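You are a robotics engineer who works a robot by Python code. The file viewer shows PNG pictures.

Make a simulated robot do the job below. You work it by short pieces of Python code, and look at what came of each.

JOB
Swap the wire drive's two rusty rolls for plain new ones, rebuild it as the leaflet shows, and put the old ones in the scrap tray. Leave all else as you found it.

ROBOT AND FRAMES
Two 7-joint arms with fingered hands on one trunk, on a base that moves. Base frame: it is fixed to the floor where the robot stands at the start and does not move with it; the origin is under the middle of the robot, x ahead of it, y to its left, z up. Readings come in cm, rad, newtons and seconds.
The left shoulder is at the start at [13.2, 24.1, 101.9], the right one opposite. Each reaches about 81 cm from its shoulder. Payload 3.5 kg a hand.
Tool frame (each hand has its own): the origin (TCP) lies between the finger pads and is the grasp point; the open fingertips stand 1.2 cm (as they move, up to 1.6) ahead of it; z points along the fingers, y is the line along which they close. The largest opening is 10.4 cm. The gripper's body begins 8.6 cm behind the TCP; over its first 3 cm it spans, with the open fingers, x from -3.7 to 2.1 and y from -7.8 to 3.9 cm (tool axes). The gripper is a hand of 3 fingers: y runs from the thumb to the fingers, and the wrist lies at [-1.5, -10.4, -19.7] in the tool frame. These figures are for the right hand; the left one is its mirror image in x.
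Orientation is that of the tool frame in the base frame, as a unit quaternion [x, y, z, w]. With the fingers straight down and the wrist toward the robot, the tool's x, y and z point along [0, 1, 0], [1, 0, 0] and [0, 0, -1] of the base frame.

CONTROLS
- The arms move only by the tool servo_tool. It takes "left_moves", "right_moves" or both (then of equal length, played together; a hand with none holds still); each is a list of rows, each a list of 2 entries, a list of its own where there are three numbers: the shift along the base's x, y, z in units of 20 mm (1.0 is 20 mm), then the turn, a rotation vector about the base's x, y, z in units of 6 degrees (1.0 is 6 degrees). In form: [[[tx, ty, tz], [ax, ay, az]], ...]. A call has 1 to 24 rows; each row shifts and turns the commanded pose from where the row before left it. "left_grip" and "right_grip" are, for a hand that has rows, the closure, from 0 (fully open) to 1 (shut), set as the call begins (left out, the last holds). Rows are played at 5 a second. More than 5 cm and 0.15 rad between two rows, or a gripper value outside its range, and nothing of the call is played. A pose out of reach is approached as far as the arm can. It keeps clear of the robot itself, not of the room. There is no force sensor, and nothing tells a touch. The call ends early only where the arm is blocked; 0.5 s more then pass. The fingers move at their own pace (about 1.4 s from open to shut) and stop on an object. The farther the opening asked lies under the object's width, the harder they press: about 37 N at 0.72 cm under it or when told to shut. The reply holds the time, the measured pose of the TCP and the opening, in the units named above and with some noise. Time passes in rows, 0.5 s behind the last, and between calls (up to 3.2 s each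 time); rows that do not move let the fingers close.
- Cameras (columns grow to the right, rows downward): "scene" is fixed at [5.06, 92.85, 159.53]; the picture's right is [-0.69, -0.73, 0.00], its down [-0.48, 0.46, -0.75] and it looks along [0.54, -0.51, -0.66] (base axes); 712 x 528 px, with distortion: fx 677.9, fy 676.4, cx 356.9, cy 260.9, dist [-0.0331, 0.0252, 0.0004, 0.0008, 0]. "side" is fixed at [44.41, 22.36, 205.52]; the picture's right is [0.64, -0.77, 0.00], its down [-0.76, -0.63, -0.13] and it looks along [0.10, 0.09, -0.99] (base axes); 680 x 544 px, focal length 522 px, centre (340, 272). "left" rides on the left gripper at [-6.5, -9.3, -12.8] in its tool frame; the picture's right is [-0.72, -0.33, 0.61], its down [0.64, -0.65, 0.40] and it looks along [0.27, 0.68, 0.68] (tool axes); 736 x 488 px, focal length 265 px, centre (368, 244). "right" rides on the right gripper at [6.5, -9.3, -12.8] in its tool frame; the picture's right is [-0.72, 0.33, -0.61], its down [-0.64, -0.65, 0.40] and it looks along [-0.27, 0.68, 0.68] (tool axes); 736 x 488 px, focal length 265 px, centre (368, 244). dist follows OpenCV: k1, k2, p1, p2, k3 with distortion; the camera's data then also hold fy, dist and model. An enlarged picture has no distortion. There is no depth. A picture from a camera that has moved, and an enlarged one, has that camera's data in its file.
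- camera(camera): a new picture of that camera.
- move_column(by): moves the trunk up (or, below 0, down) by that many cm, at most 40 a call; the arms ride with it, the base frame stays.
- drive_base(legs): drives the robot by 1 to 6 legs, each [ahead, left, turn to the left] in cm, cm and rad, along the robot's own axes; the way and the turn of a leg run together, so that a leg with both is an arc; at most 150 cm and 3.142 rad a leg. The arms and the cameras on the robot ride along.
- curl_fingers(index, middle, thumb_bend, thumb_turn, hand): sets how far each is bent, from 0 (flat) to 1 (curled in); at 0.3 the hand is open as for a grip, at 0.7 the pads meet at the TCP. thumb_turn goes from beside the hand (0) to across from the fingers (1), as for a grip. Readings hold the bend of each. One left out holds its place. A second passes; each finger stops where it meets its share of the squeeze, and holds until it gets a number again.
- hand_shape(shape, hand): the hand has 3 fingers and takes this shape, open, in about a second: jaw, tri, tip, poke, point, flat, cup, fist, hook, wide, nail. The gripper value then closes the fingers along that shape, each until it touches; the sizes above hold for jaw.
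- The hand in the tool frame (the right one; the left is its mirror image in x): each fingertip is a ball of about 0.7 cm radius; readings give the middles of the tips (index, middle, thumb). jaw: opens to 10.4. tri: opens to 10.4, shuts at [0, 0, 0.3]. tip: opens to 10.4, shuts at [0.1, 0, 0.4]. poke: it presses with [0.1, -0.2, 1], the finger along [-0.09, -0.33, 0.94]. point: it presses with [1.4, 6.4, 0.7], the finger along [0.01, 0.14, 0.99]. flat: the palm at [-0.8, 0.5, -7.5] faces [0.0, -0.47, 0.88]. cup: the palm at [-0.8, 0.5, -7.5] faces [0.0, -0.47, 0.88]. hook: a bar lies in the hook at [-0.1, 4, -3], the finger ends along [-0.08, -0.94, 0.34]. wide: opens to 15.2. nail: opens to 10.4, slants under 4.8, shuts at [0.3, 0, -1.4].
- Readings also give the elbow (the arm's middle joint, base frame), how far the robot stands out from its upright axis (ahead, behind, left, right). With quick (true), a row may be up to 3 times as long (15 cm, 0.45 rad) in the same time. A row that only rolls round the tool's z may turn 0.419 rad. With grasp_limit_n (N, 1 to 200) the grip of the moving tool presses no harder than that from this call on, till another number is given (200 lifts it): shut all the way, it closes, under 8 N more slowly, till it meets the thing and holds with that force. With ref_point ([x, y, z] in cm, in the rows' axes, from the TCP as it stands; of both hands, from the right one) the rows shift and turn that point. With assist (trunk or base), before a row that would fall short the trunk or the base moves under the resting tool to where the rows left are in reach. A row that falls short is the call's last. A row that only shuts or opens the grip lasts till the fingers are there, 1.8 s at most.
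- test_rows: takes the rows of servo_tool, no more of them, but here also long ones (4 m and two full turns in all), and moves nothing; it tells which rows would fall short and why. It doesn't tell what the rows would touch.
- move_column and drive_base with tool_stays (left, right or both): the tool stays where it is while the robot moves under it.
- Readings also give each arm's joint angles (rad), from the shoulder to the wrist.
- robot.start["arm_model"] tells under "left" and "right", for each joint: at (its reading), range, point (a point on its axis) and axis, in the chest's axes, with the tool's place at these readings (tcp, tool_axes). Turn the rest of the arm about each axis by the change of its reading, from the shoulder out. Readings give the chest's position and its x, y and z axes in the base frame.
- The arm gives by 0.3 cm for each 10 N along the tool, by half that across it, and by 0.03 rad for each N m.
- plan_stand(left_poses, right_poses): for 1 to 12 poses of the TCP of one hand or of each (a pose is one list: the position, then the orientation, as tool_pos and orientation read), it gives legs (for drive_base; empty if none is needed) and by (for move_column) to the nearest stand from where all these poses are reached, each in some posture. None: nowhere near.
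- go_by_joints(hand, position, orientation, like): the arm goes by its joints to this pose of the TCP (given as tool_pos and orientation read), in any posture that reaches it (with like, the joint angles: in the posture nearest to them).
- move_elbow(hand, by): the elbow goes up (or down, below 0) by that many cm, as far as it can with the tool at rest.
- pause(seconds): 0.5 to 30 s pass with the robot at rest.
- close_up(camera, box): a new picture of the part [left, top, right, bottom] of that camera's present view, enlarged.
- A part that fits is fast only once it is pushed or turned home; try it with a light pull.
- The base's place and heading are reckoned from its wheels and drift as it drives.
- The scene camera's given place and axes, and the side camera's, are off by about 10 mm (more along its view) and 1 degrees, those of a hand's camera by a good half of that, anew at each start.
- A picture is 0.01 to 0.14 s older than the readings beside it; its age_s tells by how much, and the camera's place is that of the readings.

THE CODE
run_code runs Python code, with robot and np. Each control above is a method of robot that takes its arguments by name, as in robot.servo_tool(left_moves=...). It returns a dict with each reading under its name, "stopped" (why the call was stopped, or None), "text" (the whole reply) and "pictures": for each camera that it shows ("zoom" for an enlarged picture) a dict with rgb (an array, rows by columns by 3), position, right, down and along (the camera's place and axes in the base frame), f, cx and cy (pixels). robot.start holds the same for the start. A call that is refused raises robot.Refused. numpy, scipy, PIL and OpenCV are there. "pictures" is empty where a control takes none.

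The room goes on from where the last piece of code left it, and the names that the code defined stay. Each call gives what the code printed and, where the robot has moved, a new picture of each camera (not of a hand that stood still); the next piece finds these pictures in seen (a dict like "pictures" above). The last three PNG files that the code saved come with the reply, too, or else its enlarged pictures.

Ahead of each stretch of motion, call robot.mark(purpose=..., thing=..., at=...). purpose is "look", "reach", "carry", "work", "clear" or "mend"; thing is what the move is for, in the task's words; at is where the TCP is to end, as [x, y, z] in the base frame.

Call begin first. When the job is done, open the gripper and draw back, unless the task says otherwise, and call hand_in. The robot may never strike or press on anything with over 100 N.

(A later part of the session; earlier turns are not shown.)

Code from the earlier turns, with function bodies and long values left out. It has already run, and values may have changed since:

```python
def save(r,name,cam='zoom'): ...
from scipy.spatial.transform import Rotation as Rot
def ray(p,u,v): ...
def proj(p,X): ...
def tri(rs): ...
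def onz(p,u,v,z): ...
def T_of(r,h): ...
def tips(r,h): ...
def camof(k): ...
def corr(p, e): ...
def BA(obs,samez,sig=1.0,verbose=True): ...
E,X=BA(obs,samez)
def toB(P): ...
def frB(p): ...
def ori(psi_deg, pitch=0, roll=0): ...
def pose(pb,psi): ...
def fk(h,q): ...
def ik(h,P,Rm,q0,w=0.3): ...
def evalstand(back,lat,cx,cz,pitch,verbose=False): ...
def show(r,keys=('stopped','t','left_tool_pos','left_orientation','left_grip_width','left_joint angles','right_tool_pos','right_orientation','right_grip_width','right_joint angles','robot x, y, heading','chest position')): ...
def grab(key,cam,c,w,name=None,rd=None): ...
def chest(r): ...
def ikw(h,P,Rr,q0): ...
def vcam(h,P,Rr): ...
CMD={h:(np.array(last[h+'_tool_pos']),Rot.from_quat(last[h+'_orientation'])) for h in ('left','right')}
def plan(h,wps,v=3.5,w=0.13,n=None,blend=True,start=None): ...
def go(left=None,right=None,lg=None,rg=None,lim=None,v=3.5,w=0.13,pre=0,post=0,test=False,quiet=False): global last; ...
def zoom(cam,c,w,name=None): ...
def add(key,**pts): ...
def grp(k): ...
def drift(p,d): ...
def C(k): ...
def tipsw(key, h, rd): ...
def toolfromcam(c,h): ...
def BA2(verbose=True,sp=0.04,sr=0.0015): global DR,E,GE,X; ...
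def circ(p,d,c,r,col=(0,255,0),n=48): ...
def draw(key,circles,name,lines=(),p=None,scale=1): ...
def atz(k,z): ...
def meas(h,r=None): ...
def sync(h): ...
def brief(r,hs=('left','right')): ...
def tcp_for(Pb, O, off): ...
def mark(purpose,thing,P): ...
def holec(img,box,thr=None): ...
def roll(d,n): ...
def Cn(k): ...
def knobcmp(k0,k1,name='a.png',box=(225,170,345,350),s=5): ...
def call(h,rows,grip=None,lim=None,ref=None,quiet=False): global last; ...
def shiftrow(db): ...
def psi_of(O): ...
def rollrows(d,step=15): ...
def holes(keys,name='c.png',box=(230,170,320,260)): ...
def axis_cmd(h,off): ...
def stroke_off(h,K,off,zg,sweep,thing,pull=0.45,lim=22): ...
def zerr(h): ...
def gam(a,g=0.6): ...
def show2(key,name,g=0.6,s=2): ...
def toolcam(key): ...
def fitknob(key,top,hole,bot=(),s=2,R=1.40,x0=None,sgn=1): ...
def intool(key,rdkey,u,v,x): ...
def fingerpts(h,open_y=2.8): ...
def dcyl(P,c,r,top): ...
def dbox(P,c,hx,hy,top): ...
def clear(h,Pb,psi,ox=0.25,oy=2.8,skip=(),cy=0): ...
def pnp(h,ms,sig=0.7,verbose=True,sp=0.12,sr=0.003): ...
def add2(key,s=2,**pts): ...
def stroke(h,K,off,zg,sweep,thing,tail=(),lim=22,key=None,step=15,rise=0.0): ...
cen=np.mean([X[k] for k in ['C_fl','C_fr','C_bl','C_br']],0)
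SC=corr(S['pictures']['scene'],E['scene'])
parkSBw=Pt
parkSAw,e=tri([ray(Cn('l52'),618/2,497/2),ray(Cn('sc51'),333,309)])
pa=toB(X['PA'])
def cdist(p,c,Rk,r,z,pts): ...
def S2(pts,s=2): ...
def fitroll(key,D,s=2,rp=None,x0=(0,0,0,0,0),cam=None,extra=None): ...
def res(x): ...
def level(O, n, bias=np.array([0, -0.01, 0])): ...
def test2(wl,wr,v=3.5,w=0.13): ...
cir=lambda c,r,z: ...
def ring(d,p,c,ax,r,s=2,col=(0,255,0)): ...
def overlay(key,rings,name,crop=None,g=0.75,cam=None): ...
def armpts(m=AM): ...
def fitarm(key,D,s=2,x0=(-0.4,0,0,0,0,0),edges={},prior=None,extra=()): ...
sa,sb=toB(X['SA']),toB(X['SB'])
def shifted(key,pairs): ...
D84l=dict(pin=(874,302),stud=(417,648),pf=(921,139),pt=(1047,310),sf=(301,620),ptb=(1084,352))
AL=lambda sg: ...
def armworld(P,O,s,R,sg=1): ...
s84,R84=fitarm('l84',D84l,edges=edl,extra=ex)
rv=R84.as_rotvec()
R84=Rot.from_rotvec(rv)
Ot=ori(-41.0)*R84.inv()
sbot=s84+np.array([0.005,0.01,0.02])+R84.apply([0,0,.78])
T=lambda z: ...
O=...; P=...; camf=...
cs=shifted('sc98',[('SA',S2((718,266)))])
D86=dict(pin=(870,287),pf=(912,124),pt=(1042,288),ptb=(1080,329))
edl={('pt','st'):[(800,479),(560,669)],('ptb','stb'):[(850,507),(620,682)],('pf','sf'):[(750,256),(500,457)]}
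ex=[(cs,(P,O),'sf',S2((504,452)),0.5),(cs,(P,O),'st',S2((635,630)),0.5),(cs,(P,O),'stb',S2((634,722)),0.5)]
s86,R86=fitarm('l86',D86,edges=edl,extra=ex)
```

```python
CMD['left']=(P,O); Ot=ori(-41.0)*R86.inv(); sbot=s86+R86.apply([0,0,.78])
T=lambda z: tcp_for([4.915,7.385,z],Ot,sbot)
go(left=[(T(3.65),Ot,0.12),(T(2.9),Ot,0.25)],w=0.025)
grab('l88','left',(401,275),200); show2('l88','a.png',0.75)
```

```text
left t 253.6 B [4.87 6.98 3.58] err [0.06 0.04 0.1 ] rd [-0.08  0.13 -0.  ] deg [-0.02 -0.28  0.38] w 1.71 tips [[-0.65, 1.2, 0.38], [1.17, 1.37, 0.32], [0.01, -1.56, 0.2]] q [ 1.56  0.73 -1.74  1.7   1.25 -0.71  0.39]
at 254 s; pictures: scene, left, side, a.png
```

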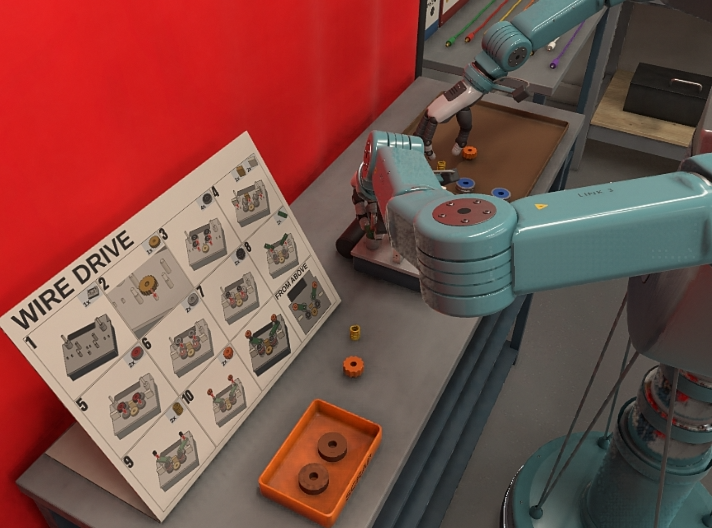

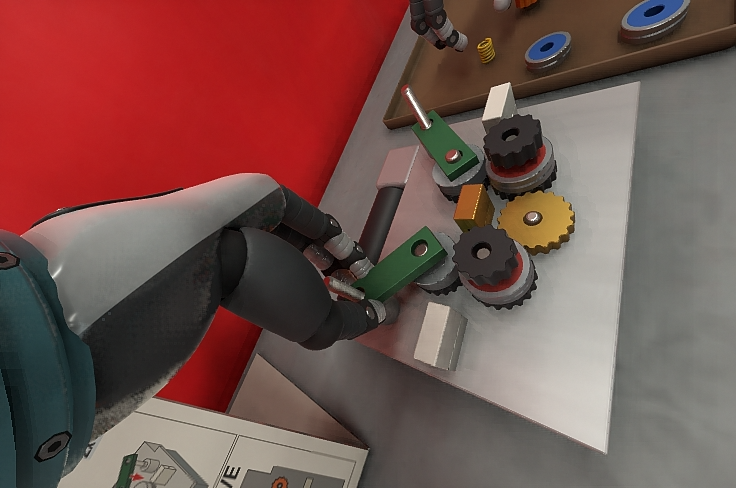

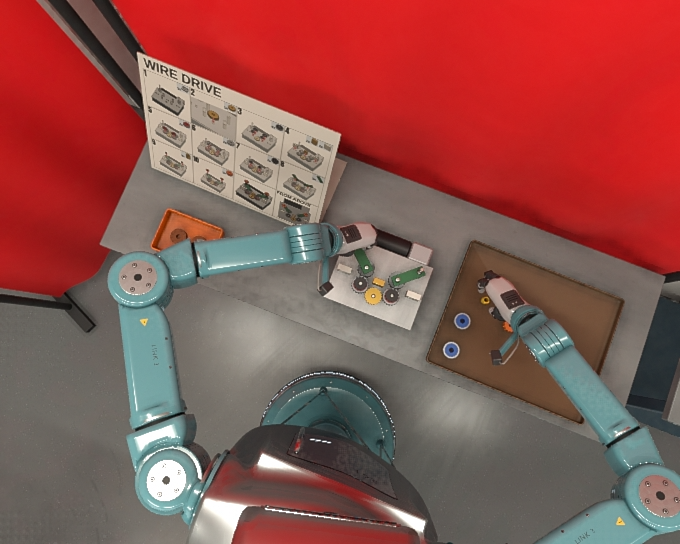

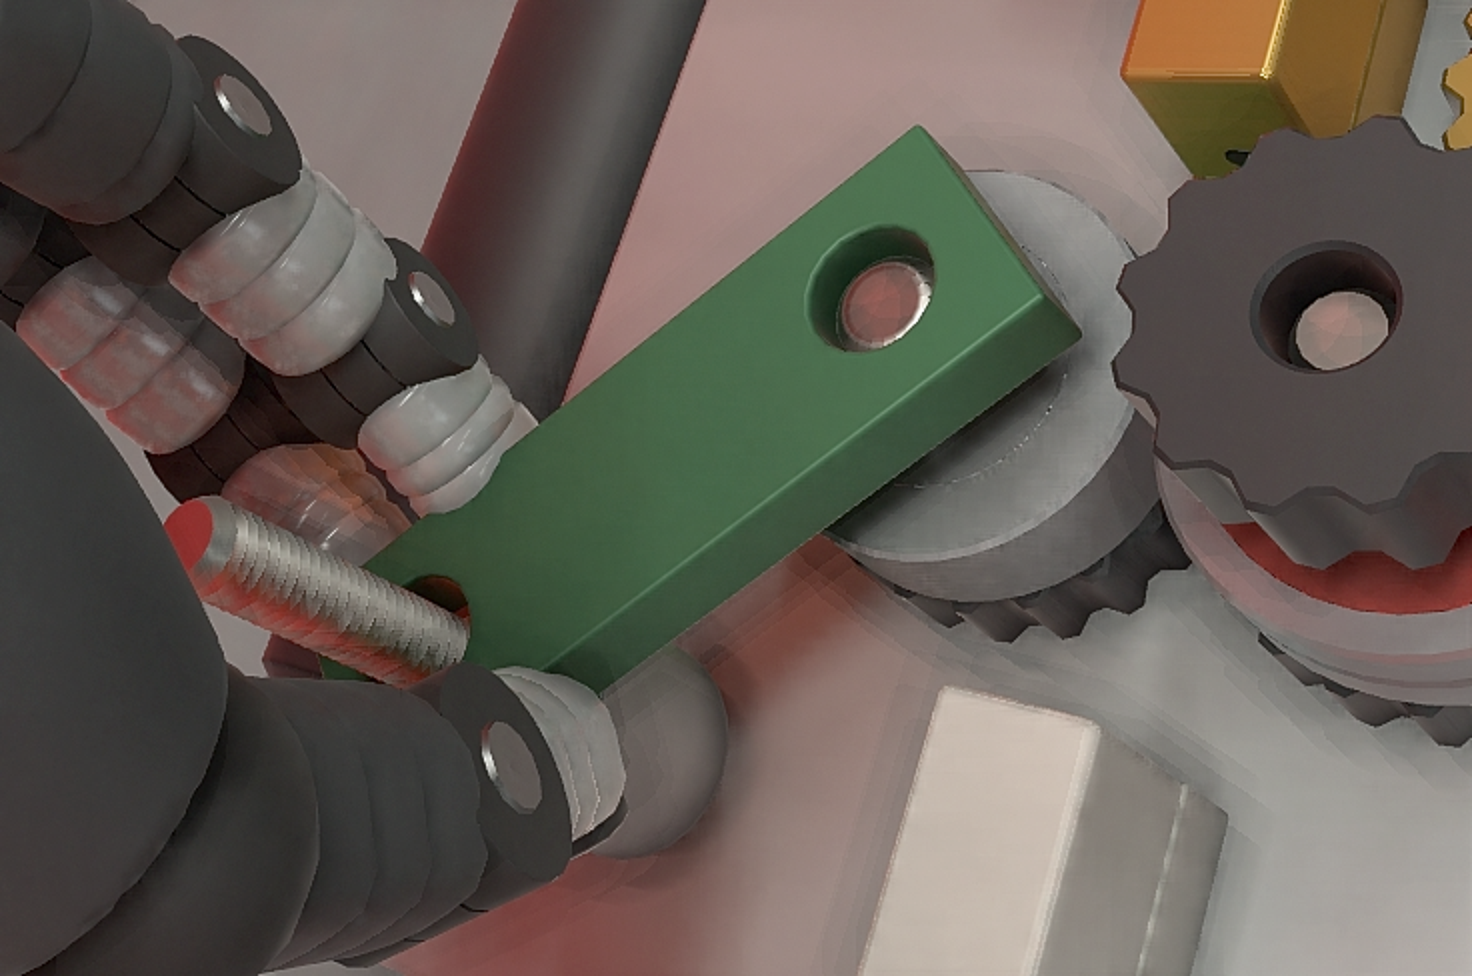

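```python
PL,OL=CMD['left']; PR,OR_=CMD['right']
go(left=[(PL+np.array([0,0,-0.56]),OL,0.2)],right=[(PR+OR_.apply([-0.05,0.07,2.0]),OR_,1.0),(PR+OR_.apply([-0.05,0.07,3.0]),OR_,0.6)])
grab('l89','left',(401,275),200,'c.png')
mark('clear','left green arm',frB([4.7,7,8.5]))
go(left=[],lg=0.66,post=1)
grab('l90','left',(401,275),200); show2('l90','a.png',0.75); grab('r103','right',(368,297),123); show2('r103','b.png',0.75)
```

```text
left t 254.9 B [4.65 7.03 3.02] err [-0.16  0.09  0.09] rd [-0.13 -0.   -0.1 ] deg [ 0.01 -0.34  0.34] w 1.71 tips [[-0.65, 1.2, 0.38], [1.17, 1.37, 0.32], [0.01, -1.56, 0.2]] q [ 1.55  0.72 -1.74  1.69  1.23 -0.7   0.39]
right t 254.9 B [  5.26 -23.8   -2.49] err [-0.04 -0.07 -0.09] rd [-0.09 -0.1  -0.01] deg [-0.13 -0.03 -0.5 ] w 3.66 tips [[0.62, 2.54, 0.35], [-1.12, 2.4, 0.28], [-0.05, -2.57, 0.32]] q [ 1.61  0.78 -2.01  1.61  1.27 -0.46  0.33]
left t 256.2 B [4.64 7.03 2.95] err [-0.16  0.08  0.03] rd [-0.1   0.1  -0.11] deg [ 0.02 -0.28  0.31] w 3.67 tips [[-0.67, 2.54, 0.45], [1.02, 2.36, 0.36], [-0.01, -2.63, 0.24]] q [ 1.55  0.72 -1.74  1.69  1.24 -0.7   0.39]
at 256 s; pictures: scene, right, left, side, c.png, a.png, b.png
```

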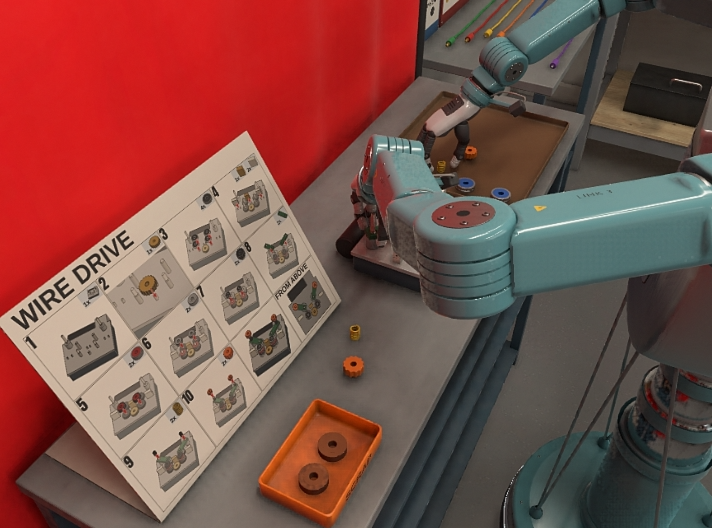

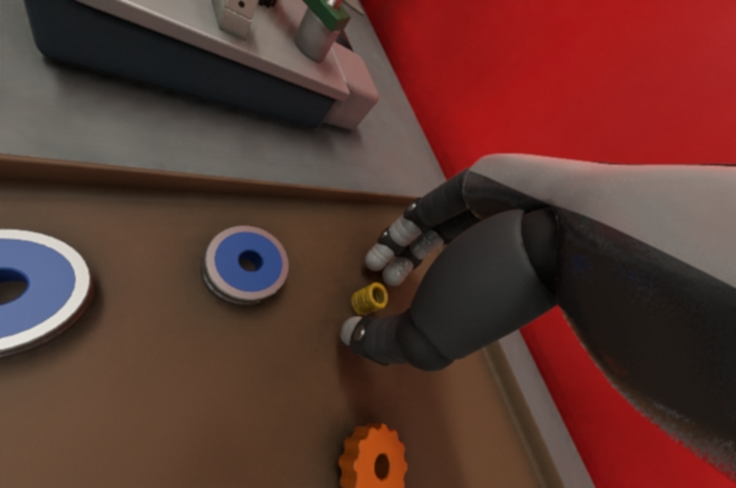

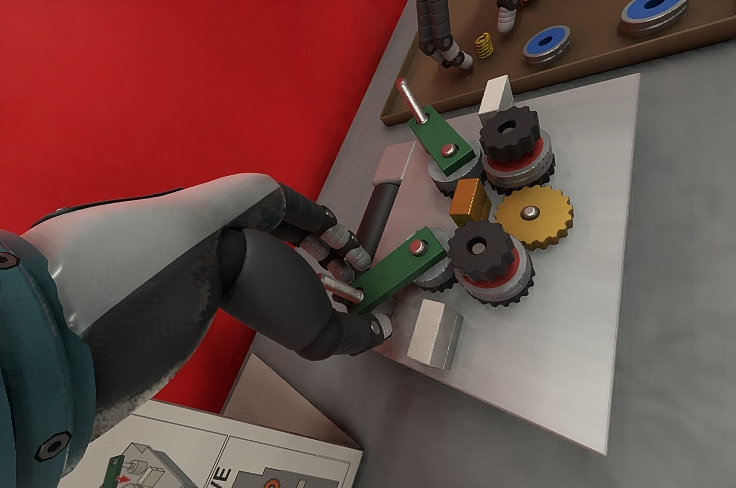

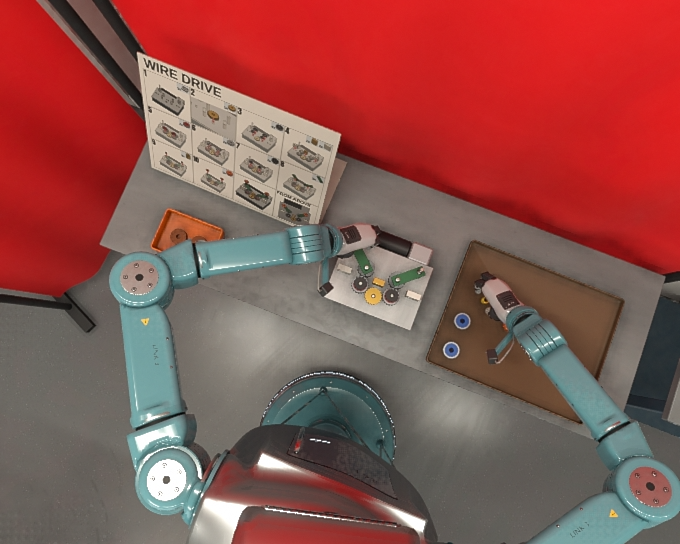

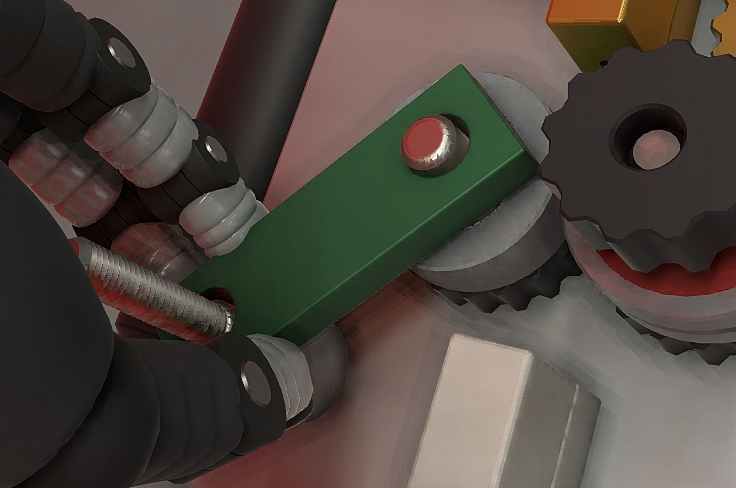

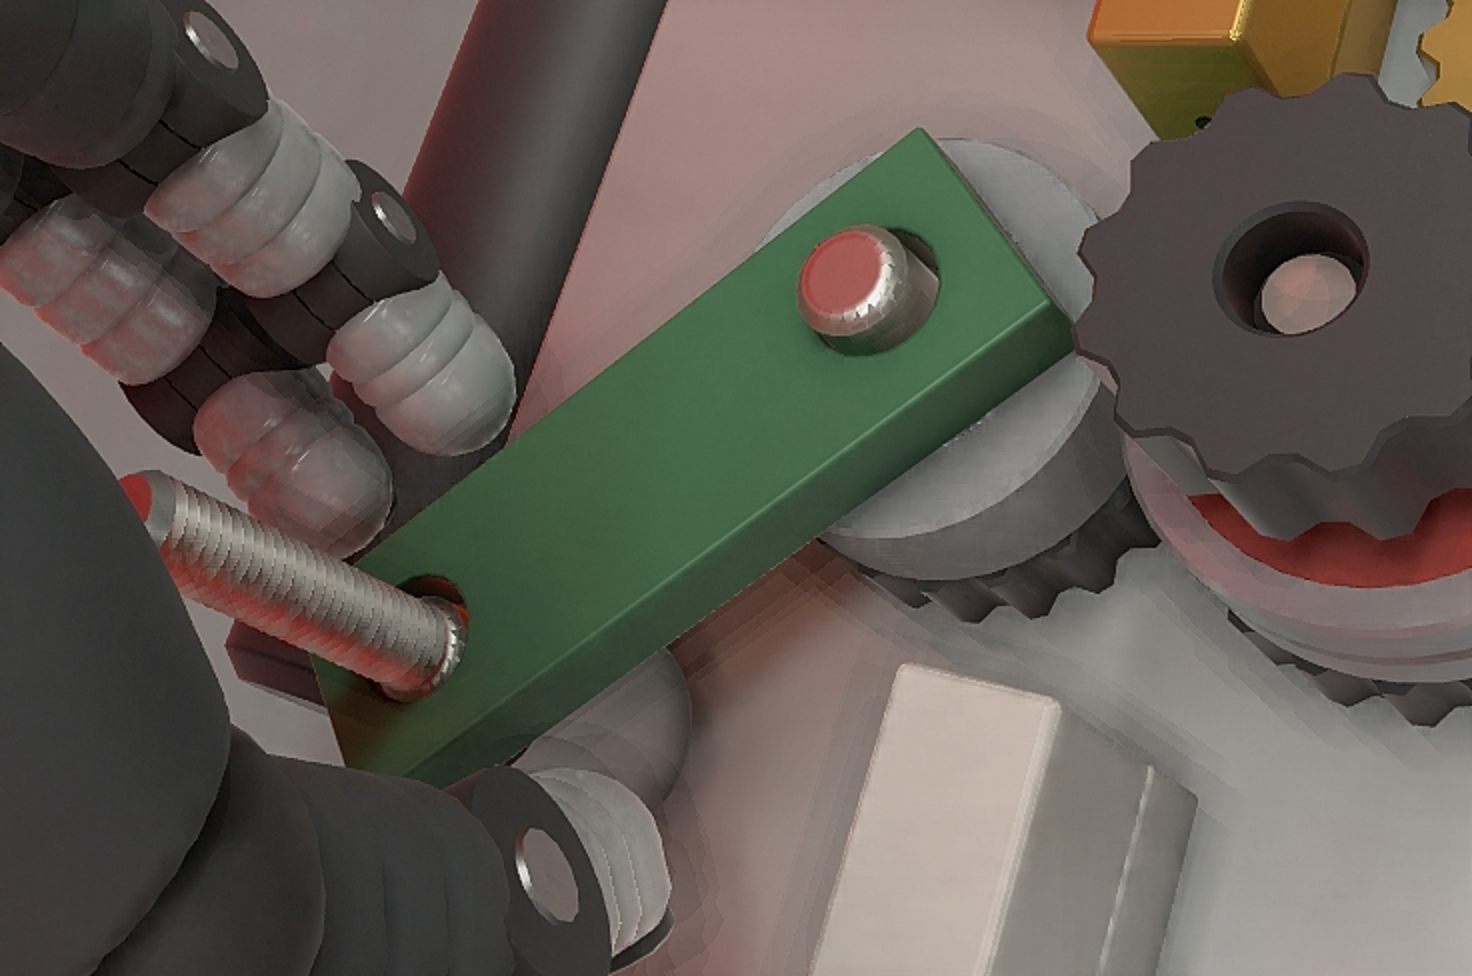

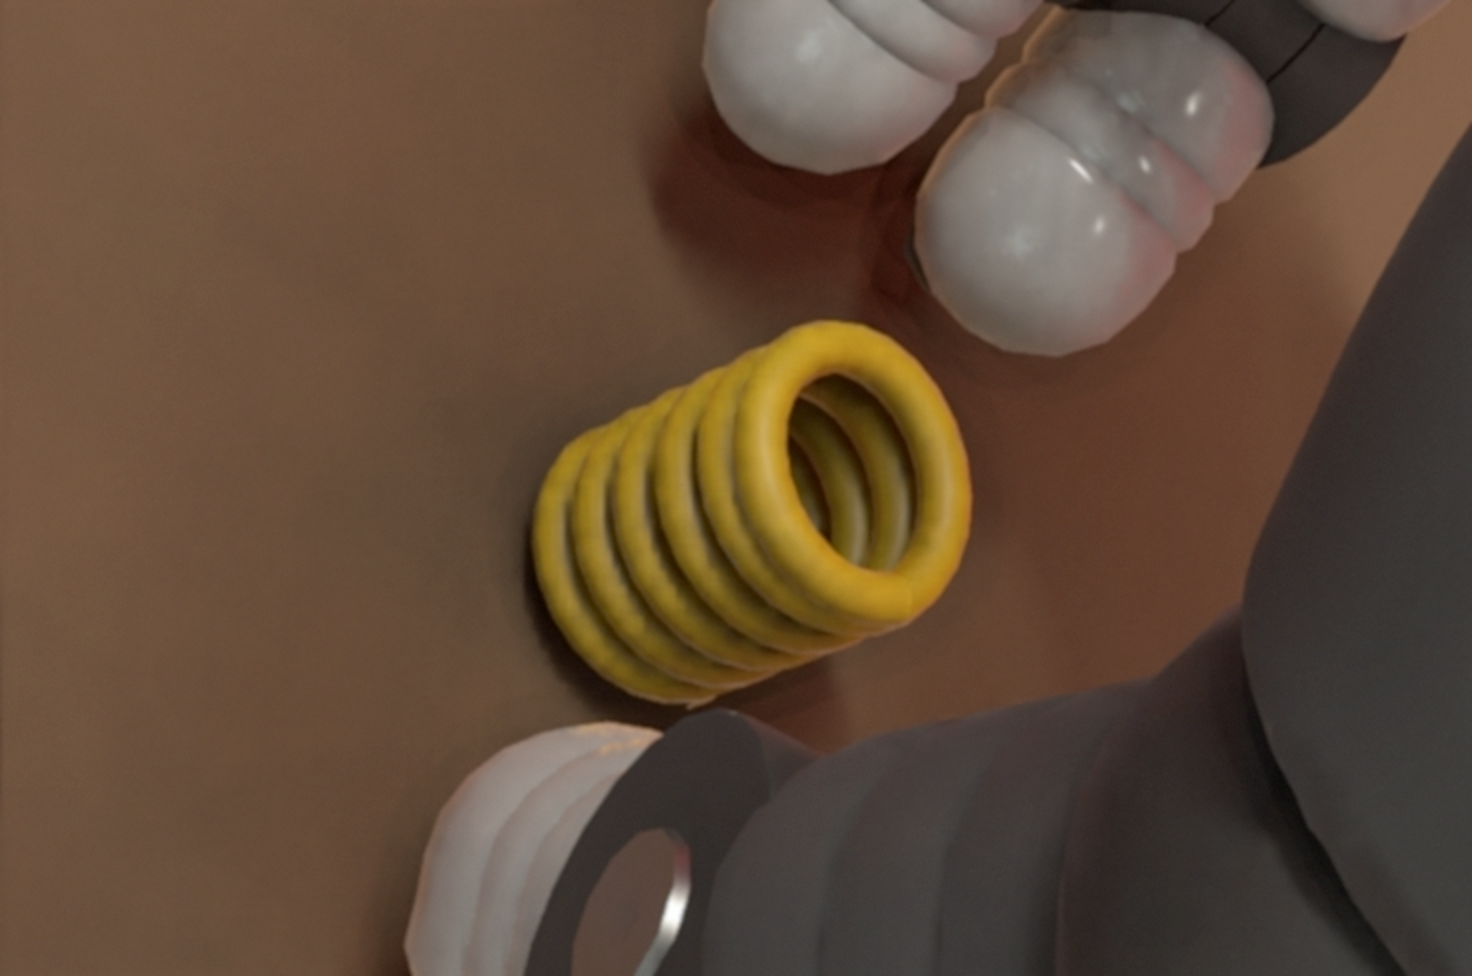

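```python
p=toolcam('r103'); o,d=ray(p,*S2((854,472)))
for z in (-0.35,-0.45,-0.55): print((o+d*(z-o[2])/d[2]).round(2))
spA=toB(parkSAw); PL,OL=CMD['left']
hovS=tcp_for([spA[0],spA[1],0.3],ori(-41),[0.16,-0.05,0])
mark('reach','left spring (left hand), right spring (right hand)',tcp_for([spA[0],spA[1],-2.9],ori(-41),[0.16,-0.05,0]))
wl=[(PL+np.array([0,0,1.5]),OL,1.0),(PL+np.array([0,0,5.2]),OL,1.8),(frB([3.2,11,8.6]),ori(-41),2.6),(frB([0.4,20.3,5.2]),ori(-41),3.0),(hovS+np.array([0,0,1.8]),ori(-41),2.2),(hovS,ori(-41),1.3)]
go(left=wl,right=[],rg=1.0,lim=5)
grab('r104','right',(368,297),123); show2('r104','a.png',0.75); grab('l91','left',(376,300),160); show2('l91','b.png',0.75); grab('sc99','scene',tuple(proj(SC,parkSBw)),60,'c.png')
```

```text
[-0.17 -0.13 -0.35]
[-0.12 -0.21 -0.45]
[-0.06 -0.29 -0.55]
left t 259.1 B [-0.05 22.69  0.3 ] err [-0.09  0.05 -0.  ] rd [-0.17  0.02 -0.17] deg [0.21 0.22 0.17] w 3.66 tips [[-0.67, 2.54, 0.45], [1.2, 2.48, 0.38], [-0.01, -2.63, 0.24]] q [ 1.5   1.16 -1.79  1.82  1.4  -0.57 -0.01]
right t 259.1 B [  5.27 -23.81  -2.49] err [-0.04 -0.08 -0.09] rd [-0.09 -0.11 -0.01] deg [-0.16 -0.04 -0.51] w 0.93 tips [[0.54, 0.88, 0.41], [-1.14, 1.08, 0.37], [-0.06, -1.19, 0.27]] q [ 1.61  0.77 -2.01  1.61  1.27 -0.46  0.33]
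at 259 s; pictures: scene, right, left, side, a.png, b.png, c.png
```

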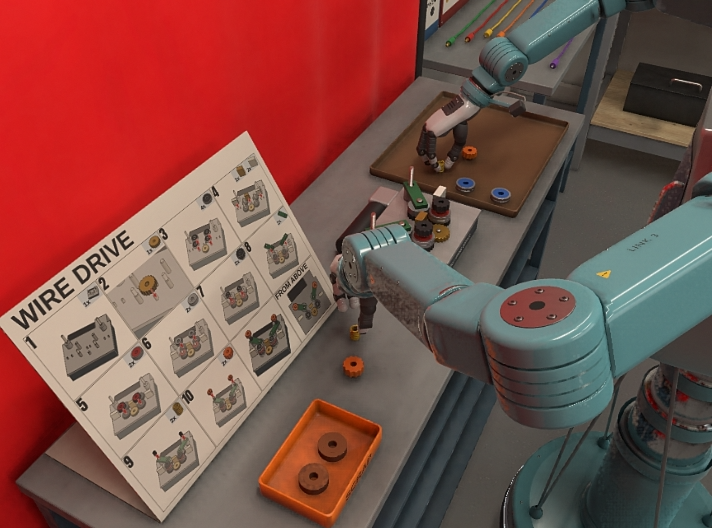

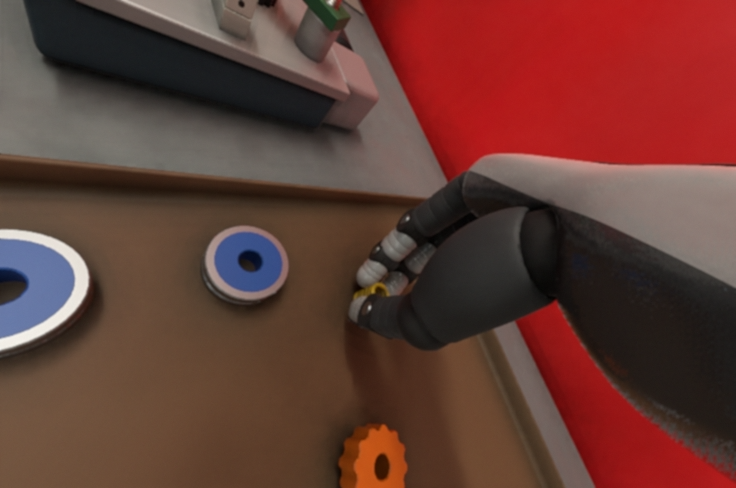

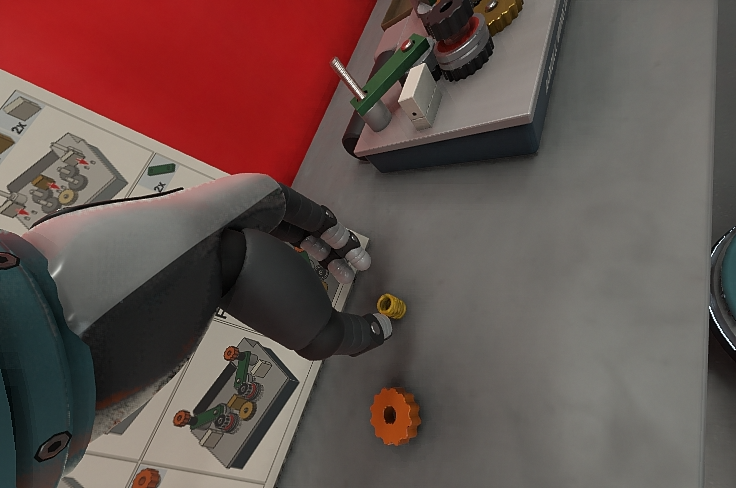

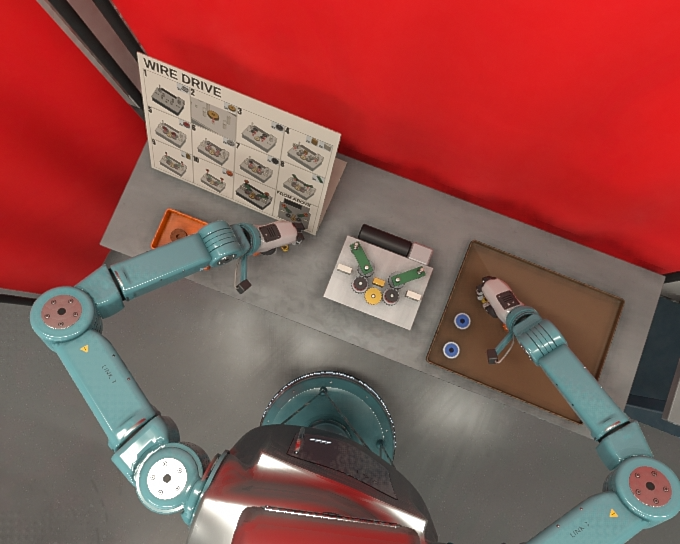

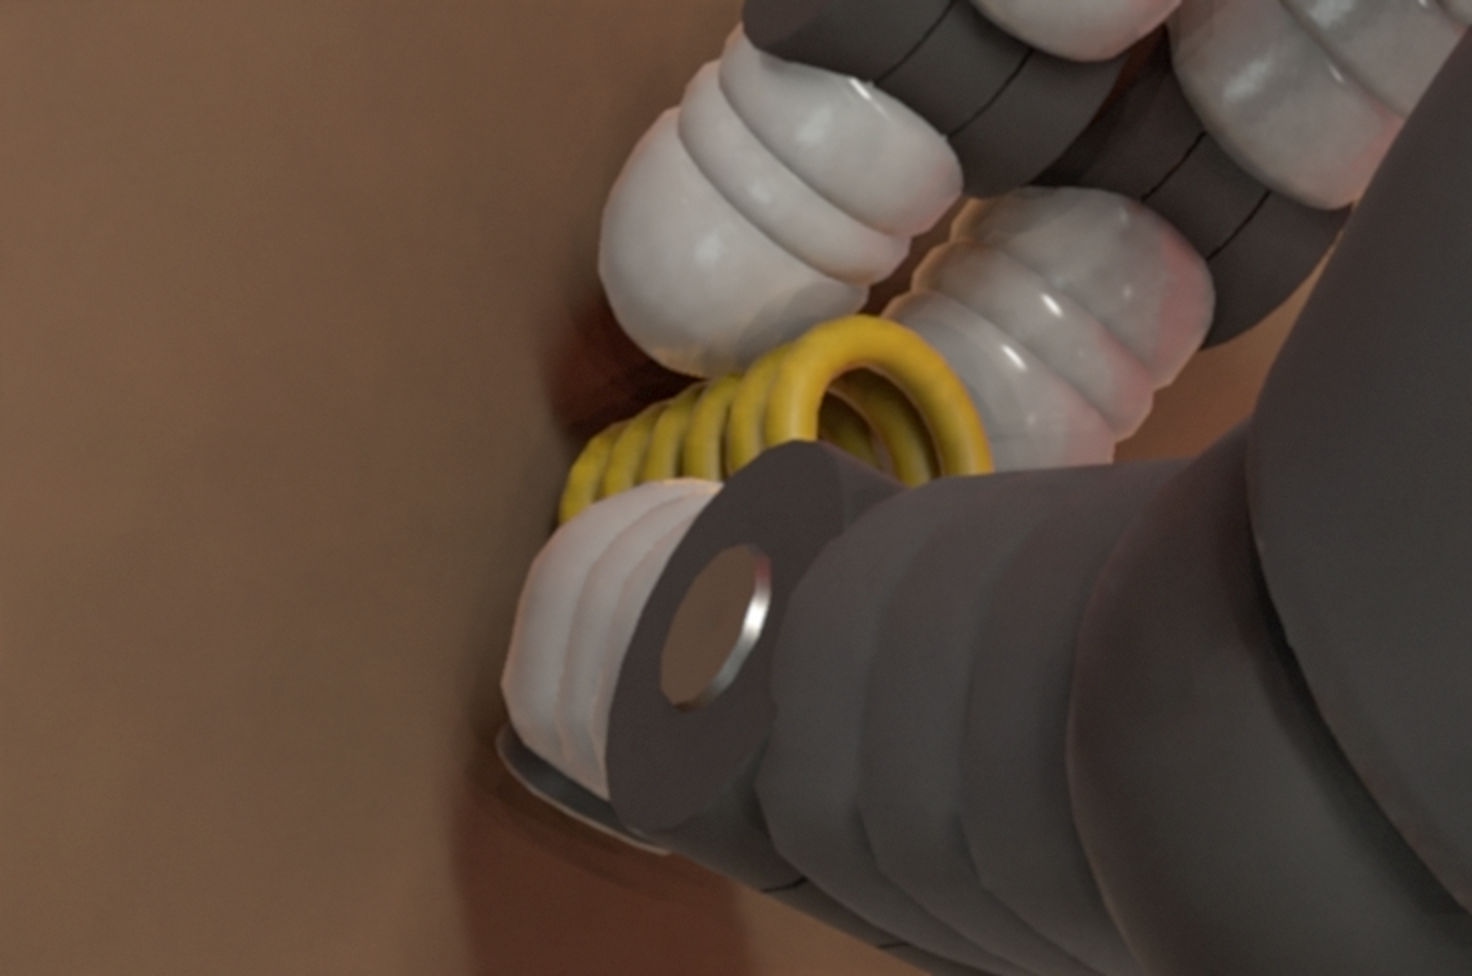

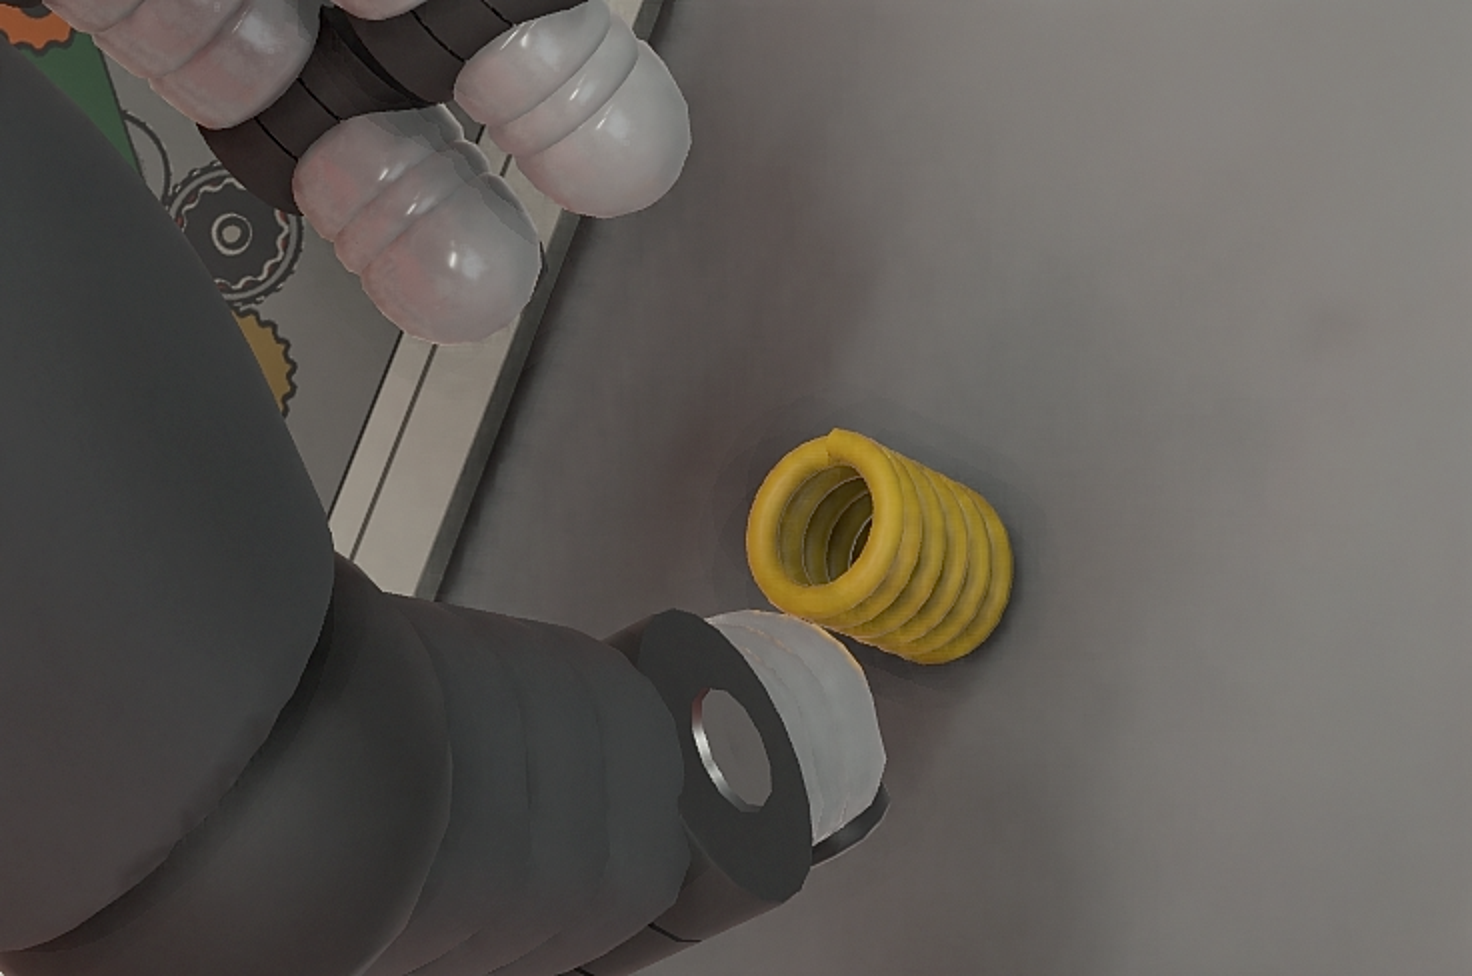

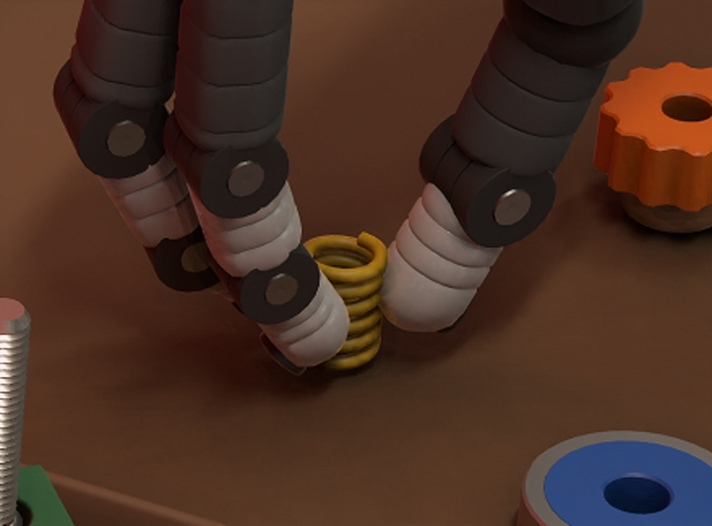

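```python
grab('sc100','scene',tuple(proj(SC,parkSAw)),60,'a.png')
c=Cn('l91'); Pm,Om=meas('left')
W=onz(c,*S2((823,525)),cen[2]-2.5); print(toB(W).round(2),Om.inv().apply(W-Pm).round(2))
```

```text
[ 0.03 22.87 -2.5 ] [ 0.18 -0.04  2.8 ]
at 259 s; pictures: a.png
```

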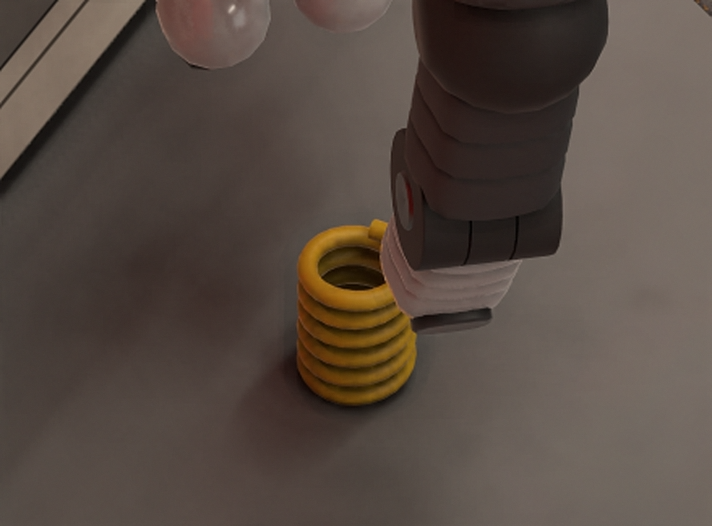

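```python
W,e=tri([ray(Cn('sc100'),357,267),ray(c,*S2((823,525)))]); tl=Om.inv().apply(W-Pm); print(toB(W).round(2),np.round(e,2),tl.round(2))
PL,OL=CMD['left']; PR,OR_=CMD['right']
dl=np.array([tl[0]-0.16,tl[1]+0.08,tl[2]+0.38])
offS=np.array([-0.25,-0.05,1.5]); hov=tcp_for([sb[0],sb[1],7.3],ori(41),offS)
mark('carry','right spring',tcp_for([sb[0],sb[1],3.1],ori(41),offS))
wr=[(PR+np.array([0,0,1.2]),OR_,0.6),(PR+np.array([0,0,5]),OR_,1.8),(frB([5.0,-19,7.2]),ori(41),2.6),(frB([4.8,-10,9.6]),ori(41),2.6),(hov+np.array([0,0,0.6]),ori(41),1.8),(hov,ori(41),0.6)]
wl=[(PL+OL.apply([dl[0],dl[1],dl[2]-1]),OL,0.8),(PL+OL.apply(dl),OL,0.5)]
go(left=wl,right=wr)
grab('r105','right',(368,297),123); show2('r105','a.png',0.75); grab('r106','right',(260,260),300); show2('r106','b.png',0.75); grab('sc101','scene',tuple(proj(SC,frB([4.9,-7.4,7]))),60); show2('sc101','c.png',0.7)
```

```text
[ 0.06 22.86 -2.51] [0.02 0.02] [ 0.2  -0.01  2.81]
left t 262.2 B [ 0.14 22.6  -2.9 ] err [ 0.03 -0.03 -0.01] rd [-0.19  0.03 -0.11] deg [0.23 0.2  0.25] w 3.66 tips [[-0.67, 2.54, 0.45], [1.2, 2.48, 0.38], [-0.01, -2.63, 0.24]] q [ 1.45  1.12 -1.82  1.77  1.37 -0.5  -0.01]
right t 262.2 B [ 4.75 -7.2   8.71] err [-0.06 -0.04 -0.09] rd [-0.04 -0.02  0.02] deg [-0.1   0.03 -0.51] w 0.78 tips [[0.59, 0.94, 0.32], [-1.14, 1.08, 0.37], [0.11, -1.18, 0.34]] q [ 1.81  0.42 -1.89  1.66  1.23 -0.76  0.73]
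at 262 s; pictures: scene, right, left, side, a.png, b.png, c.png
```

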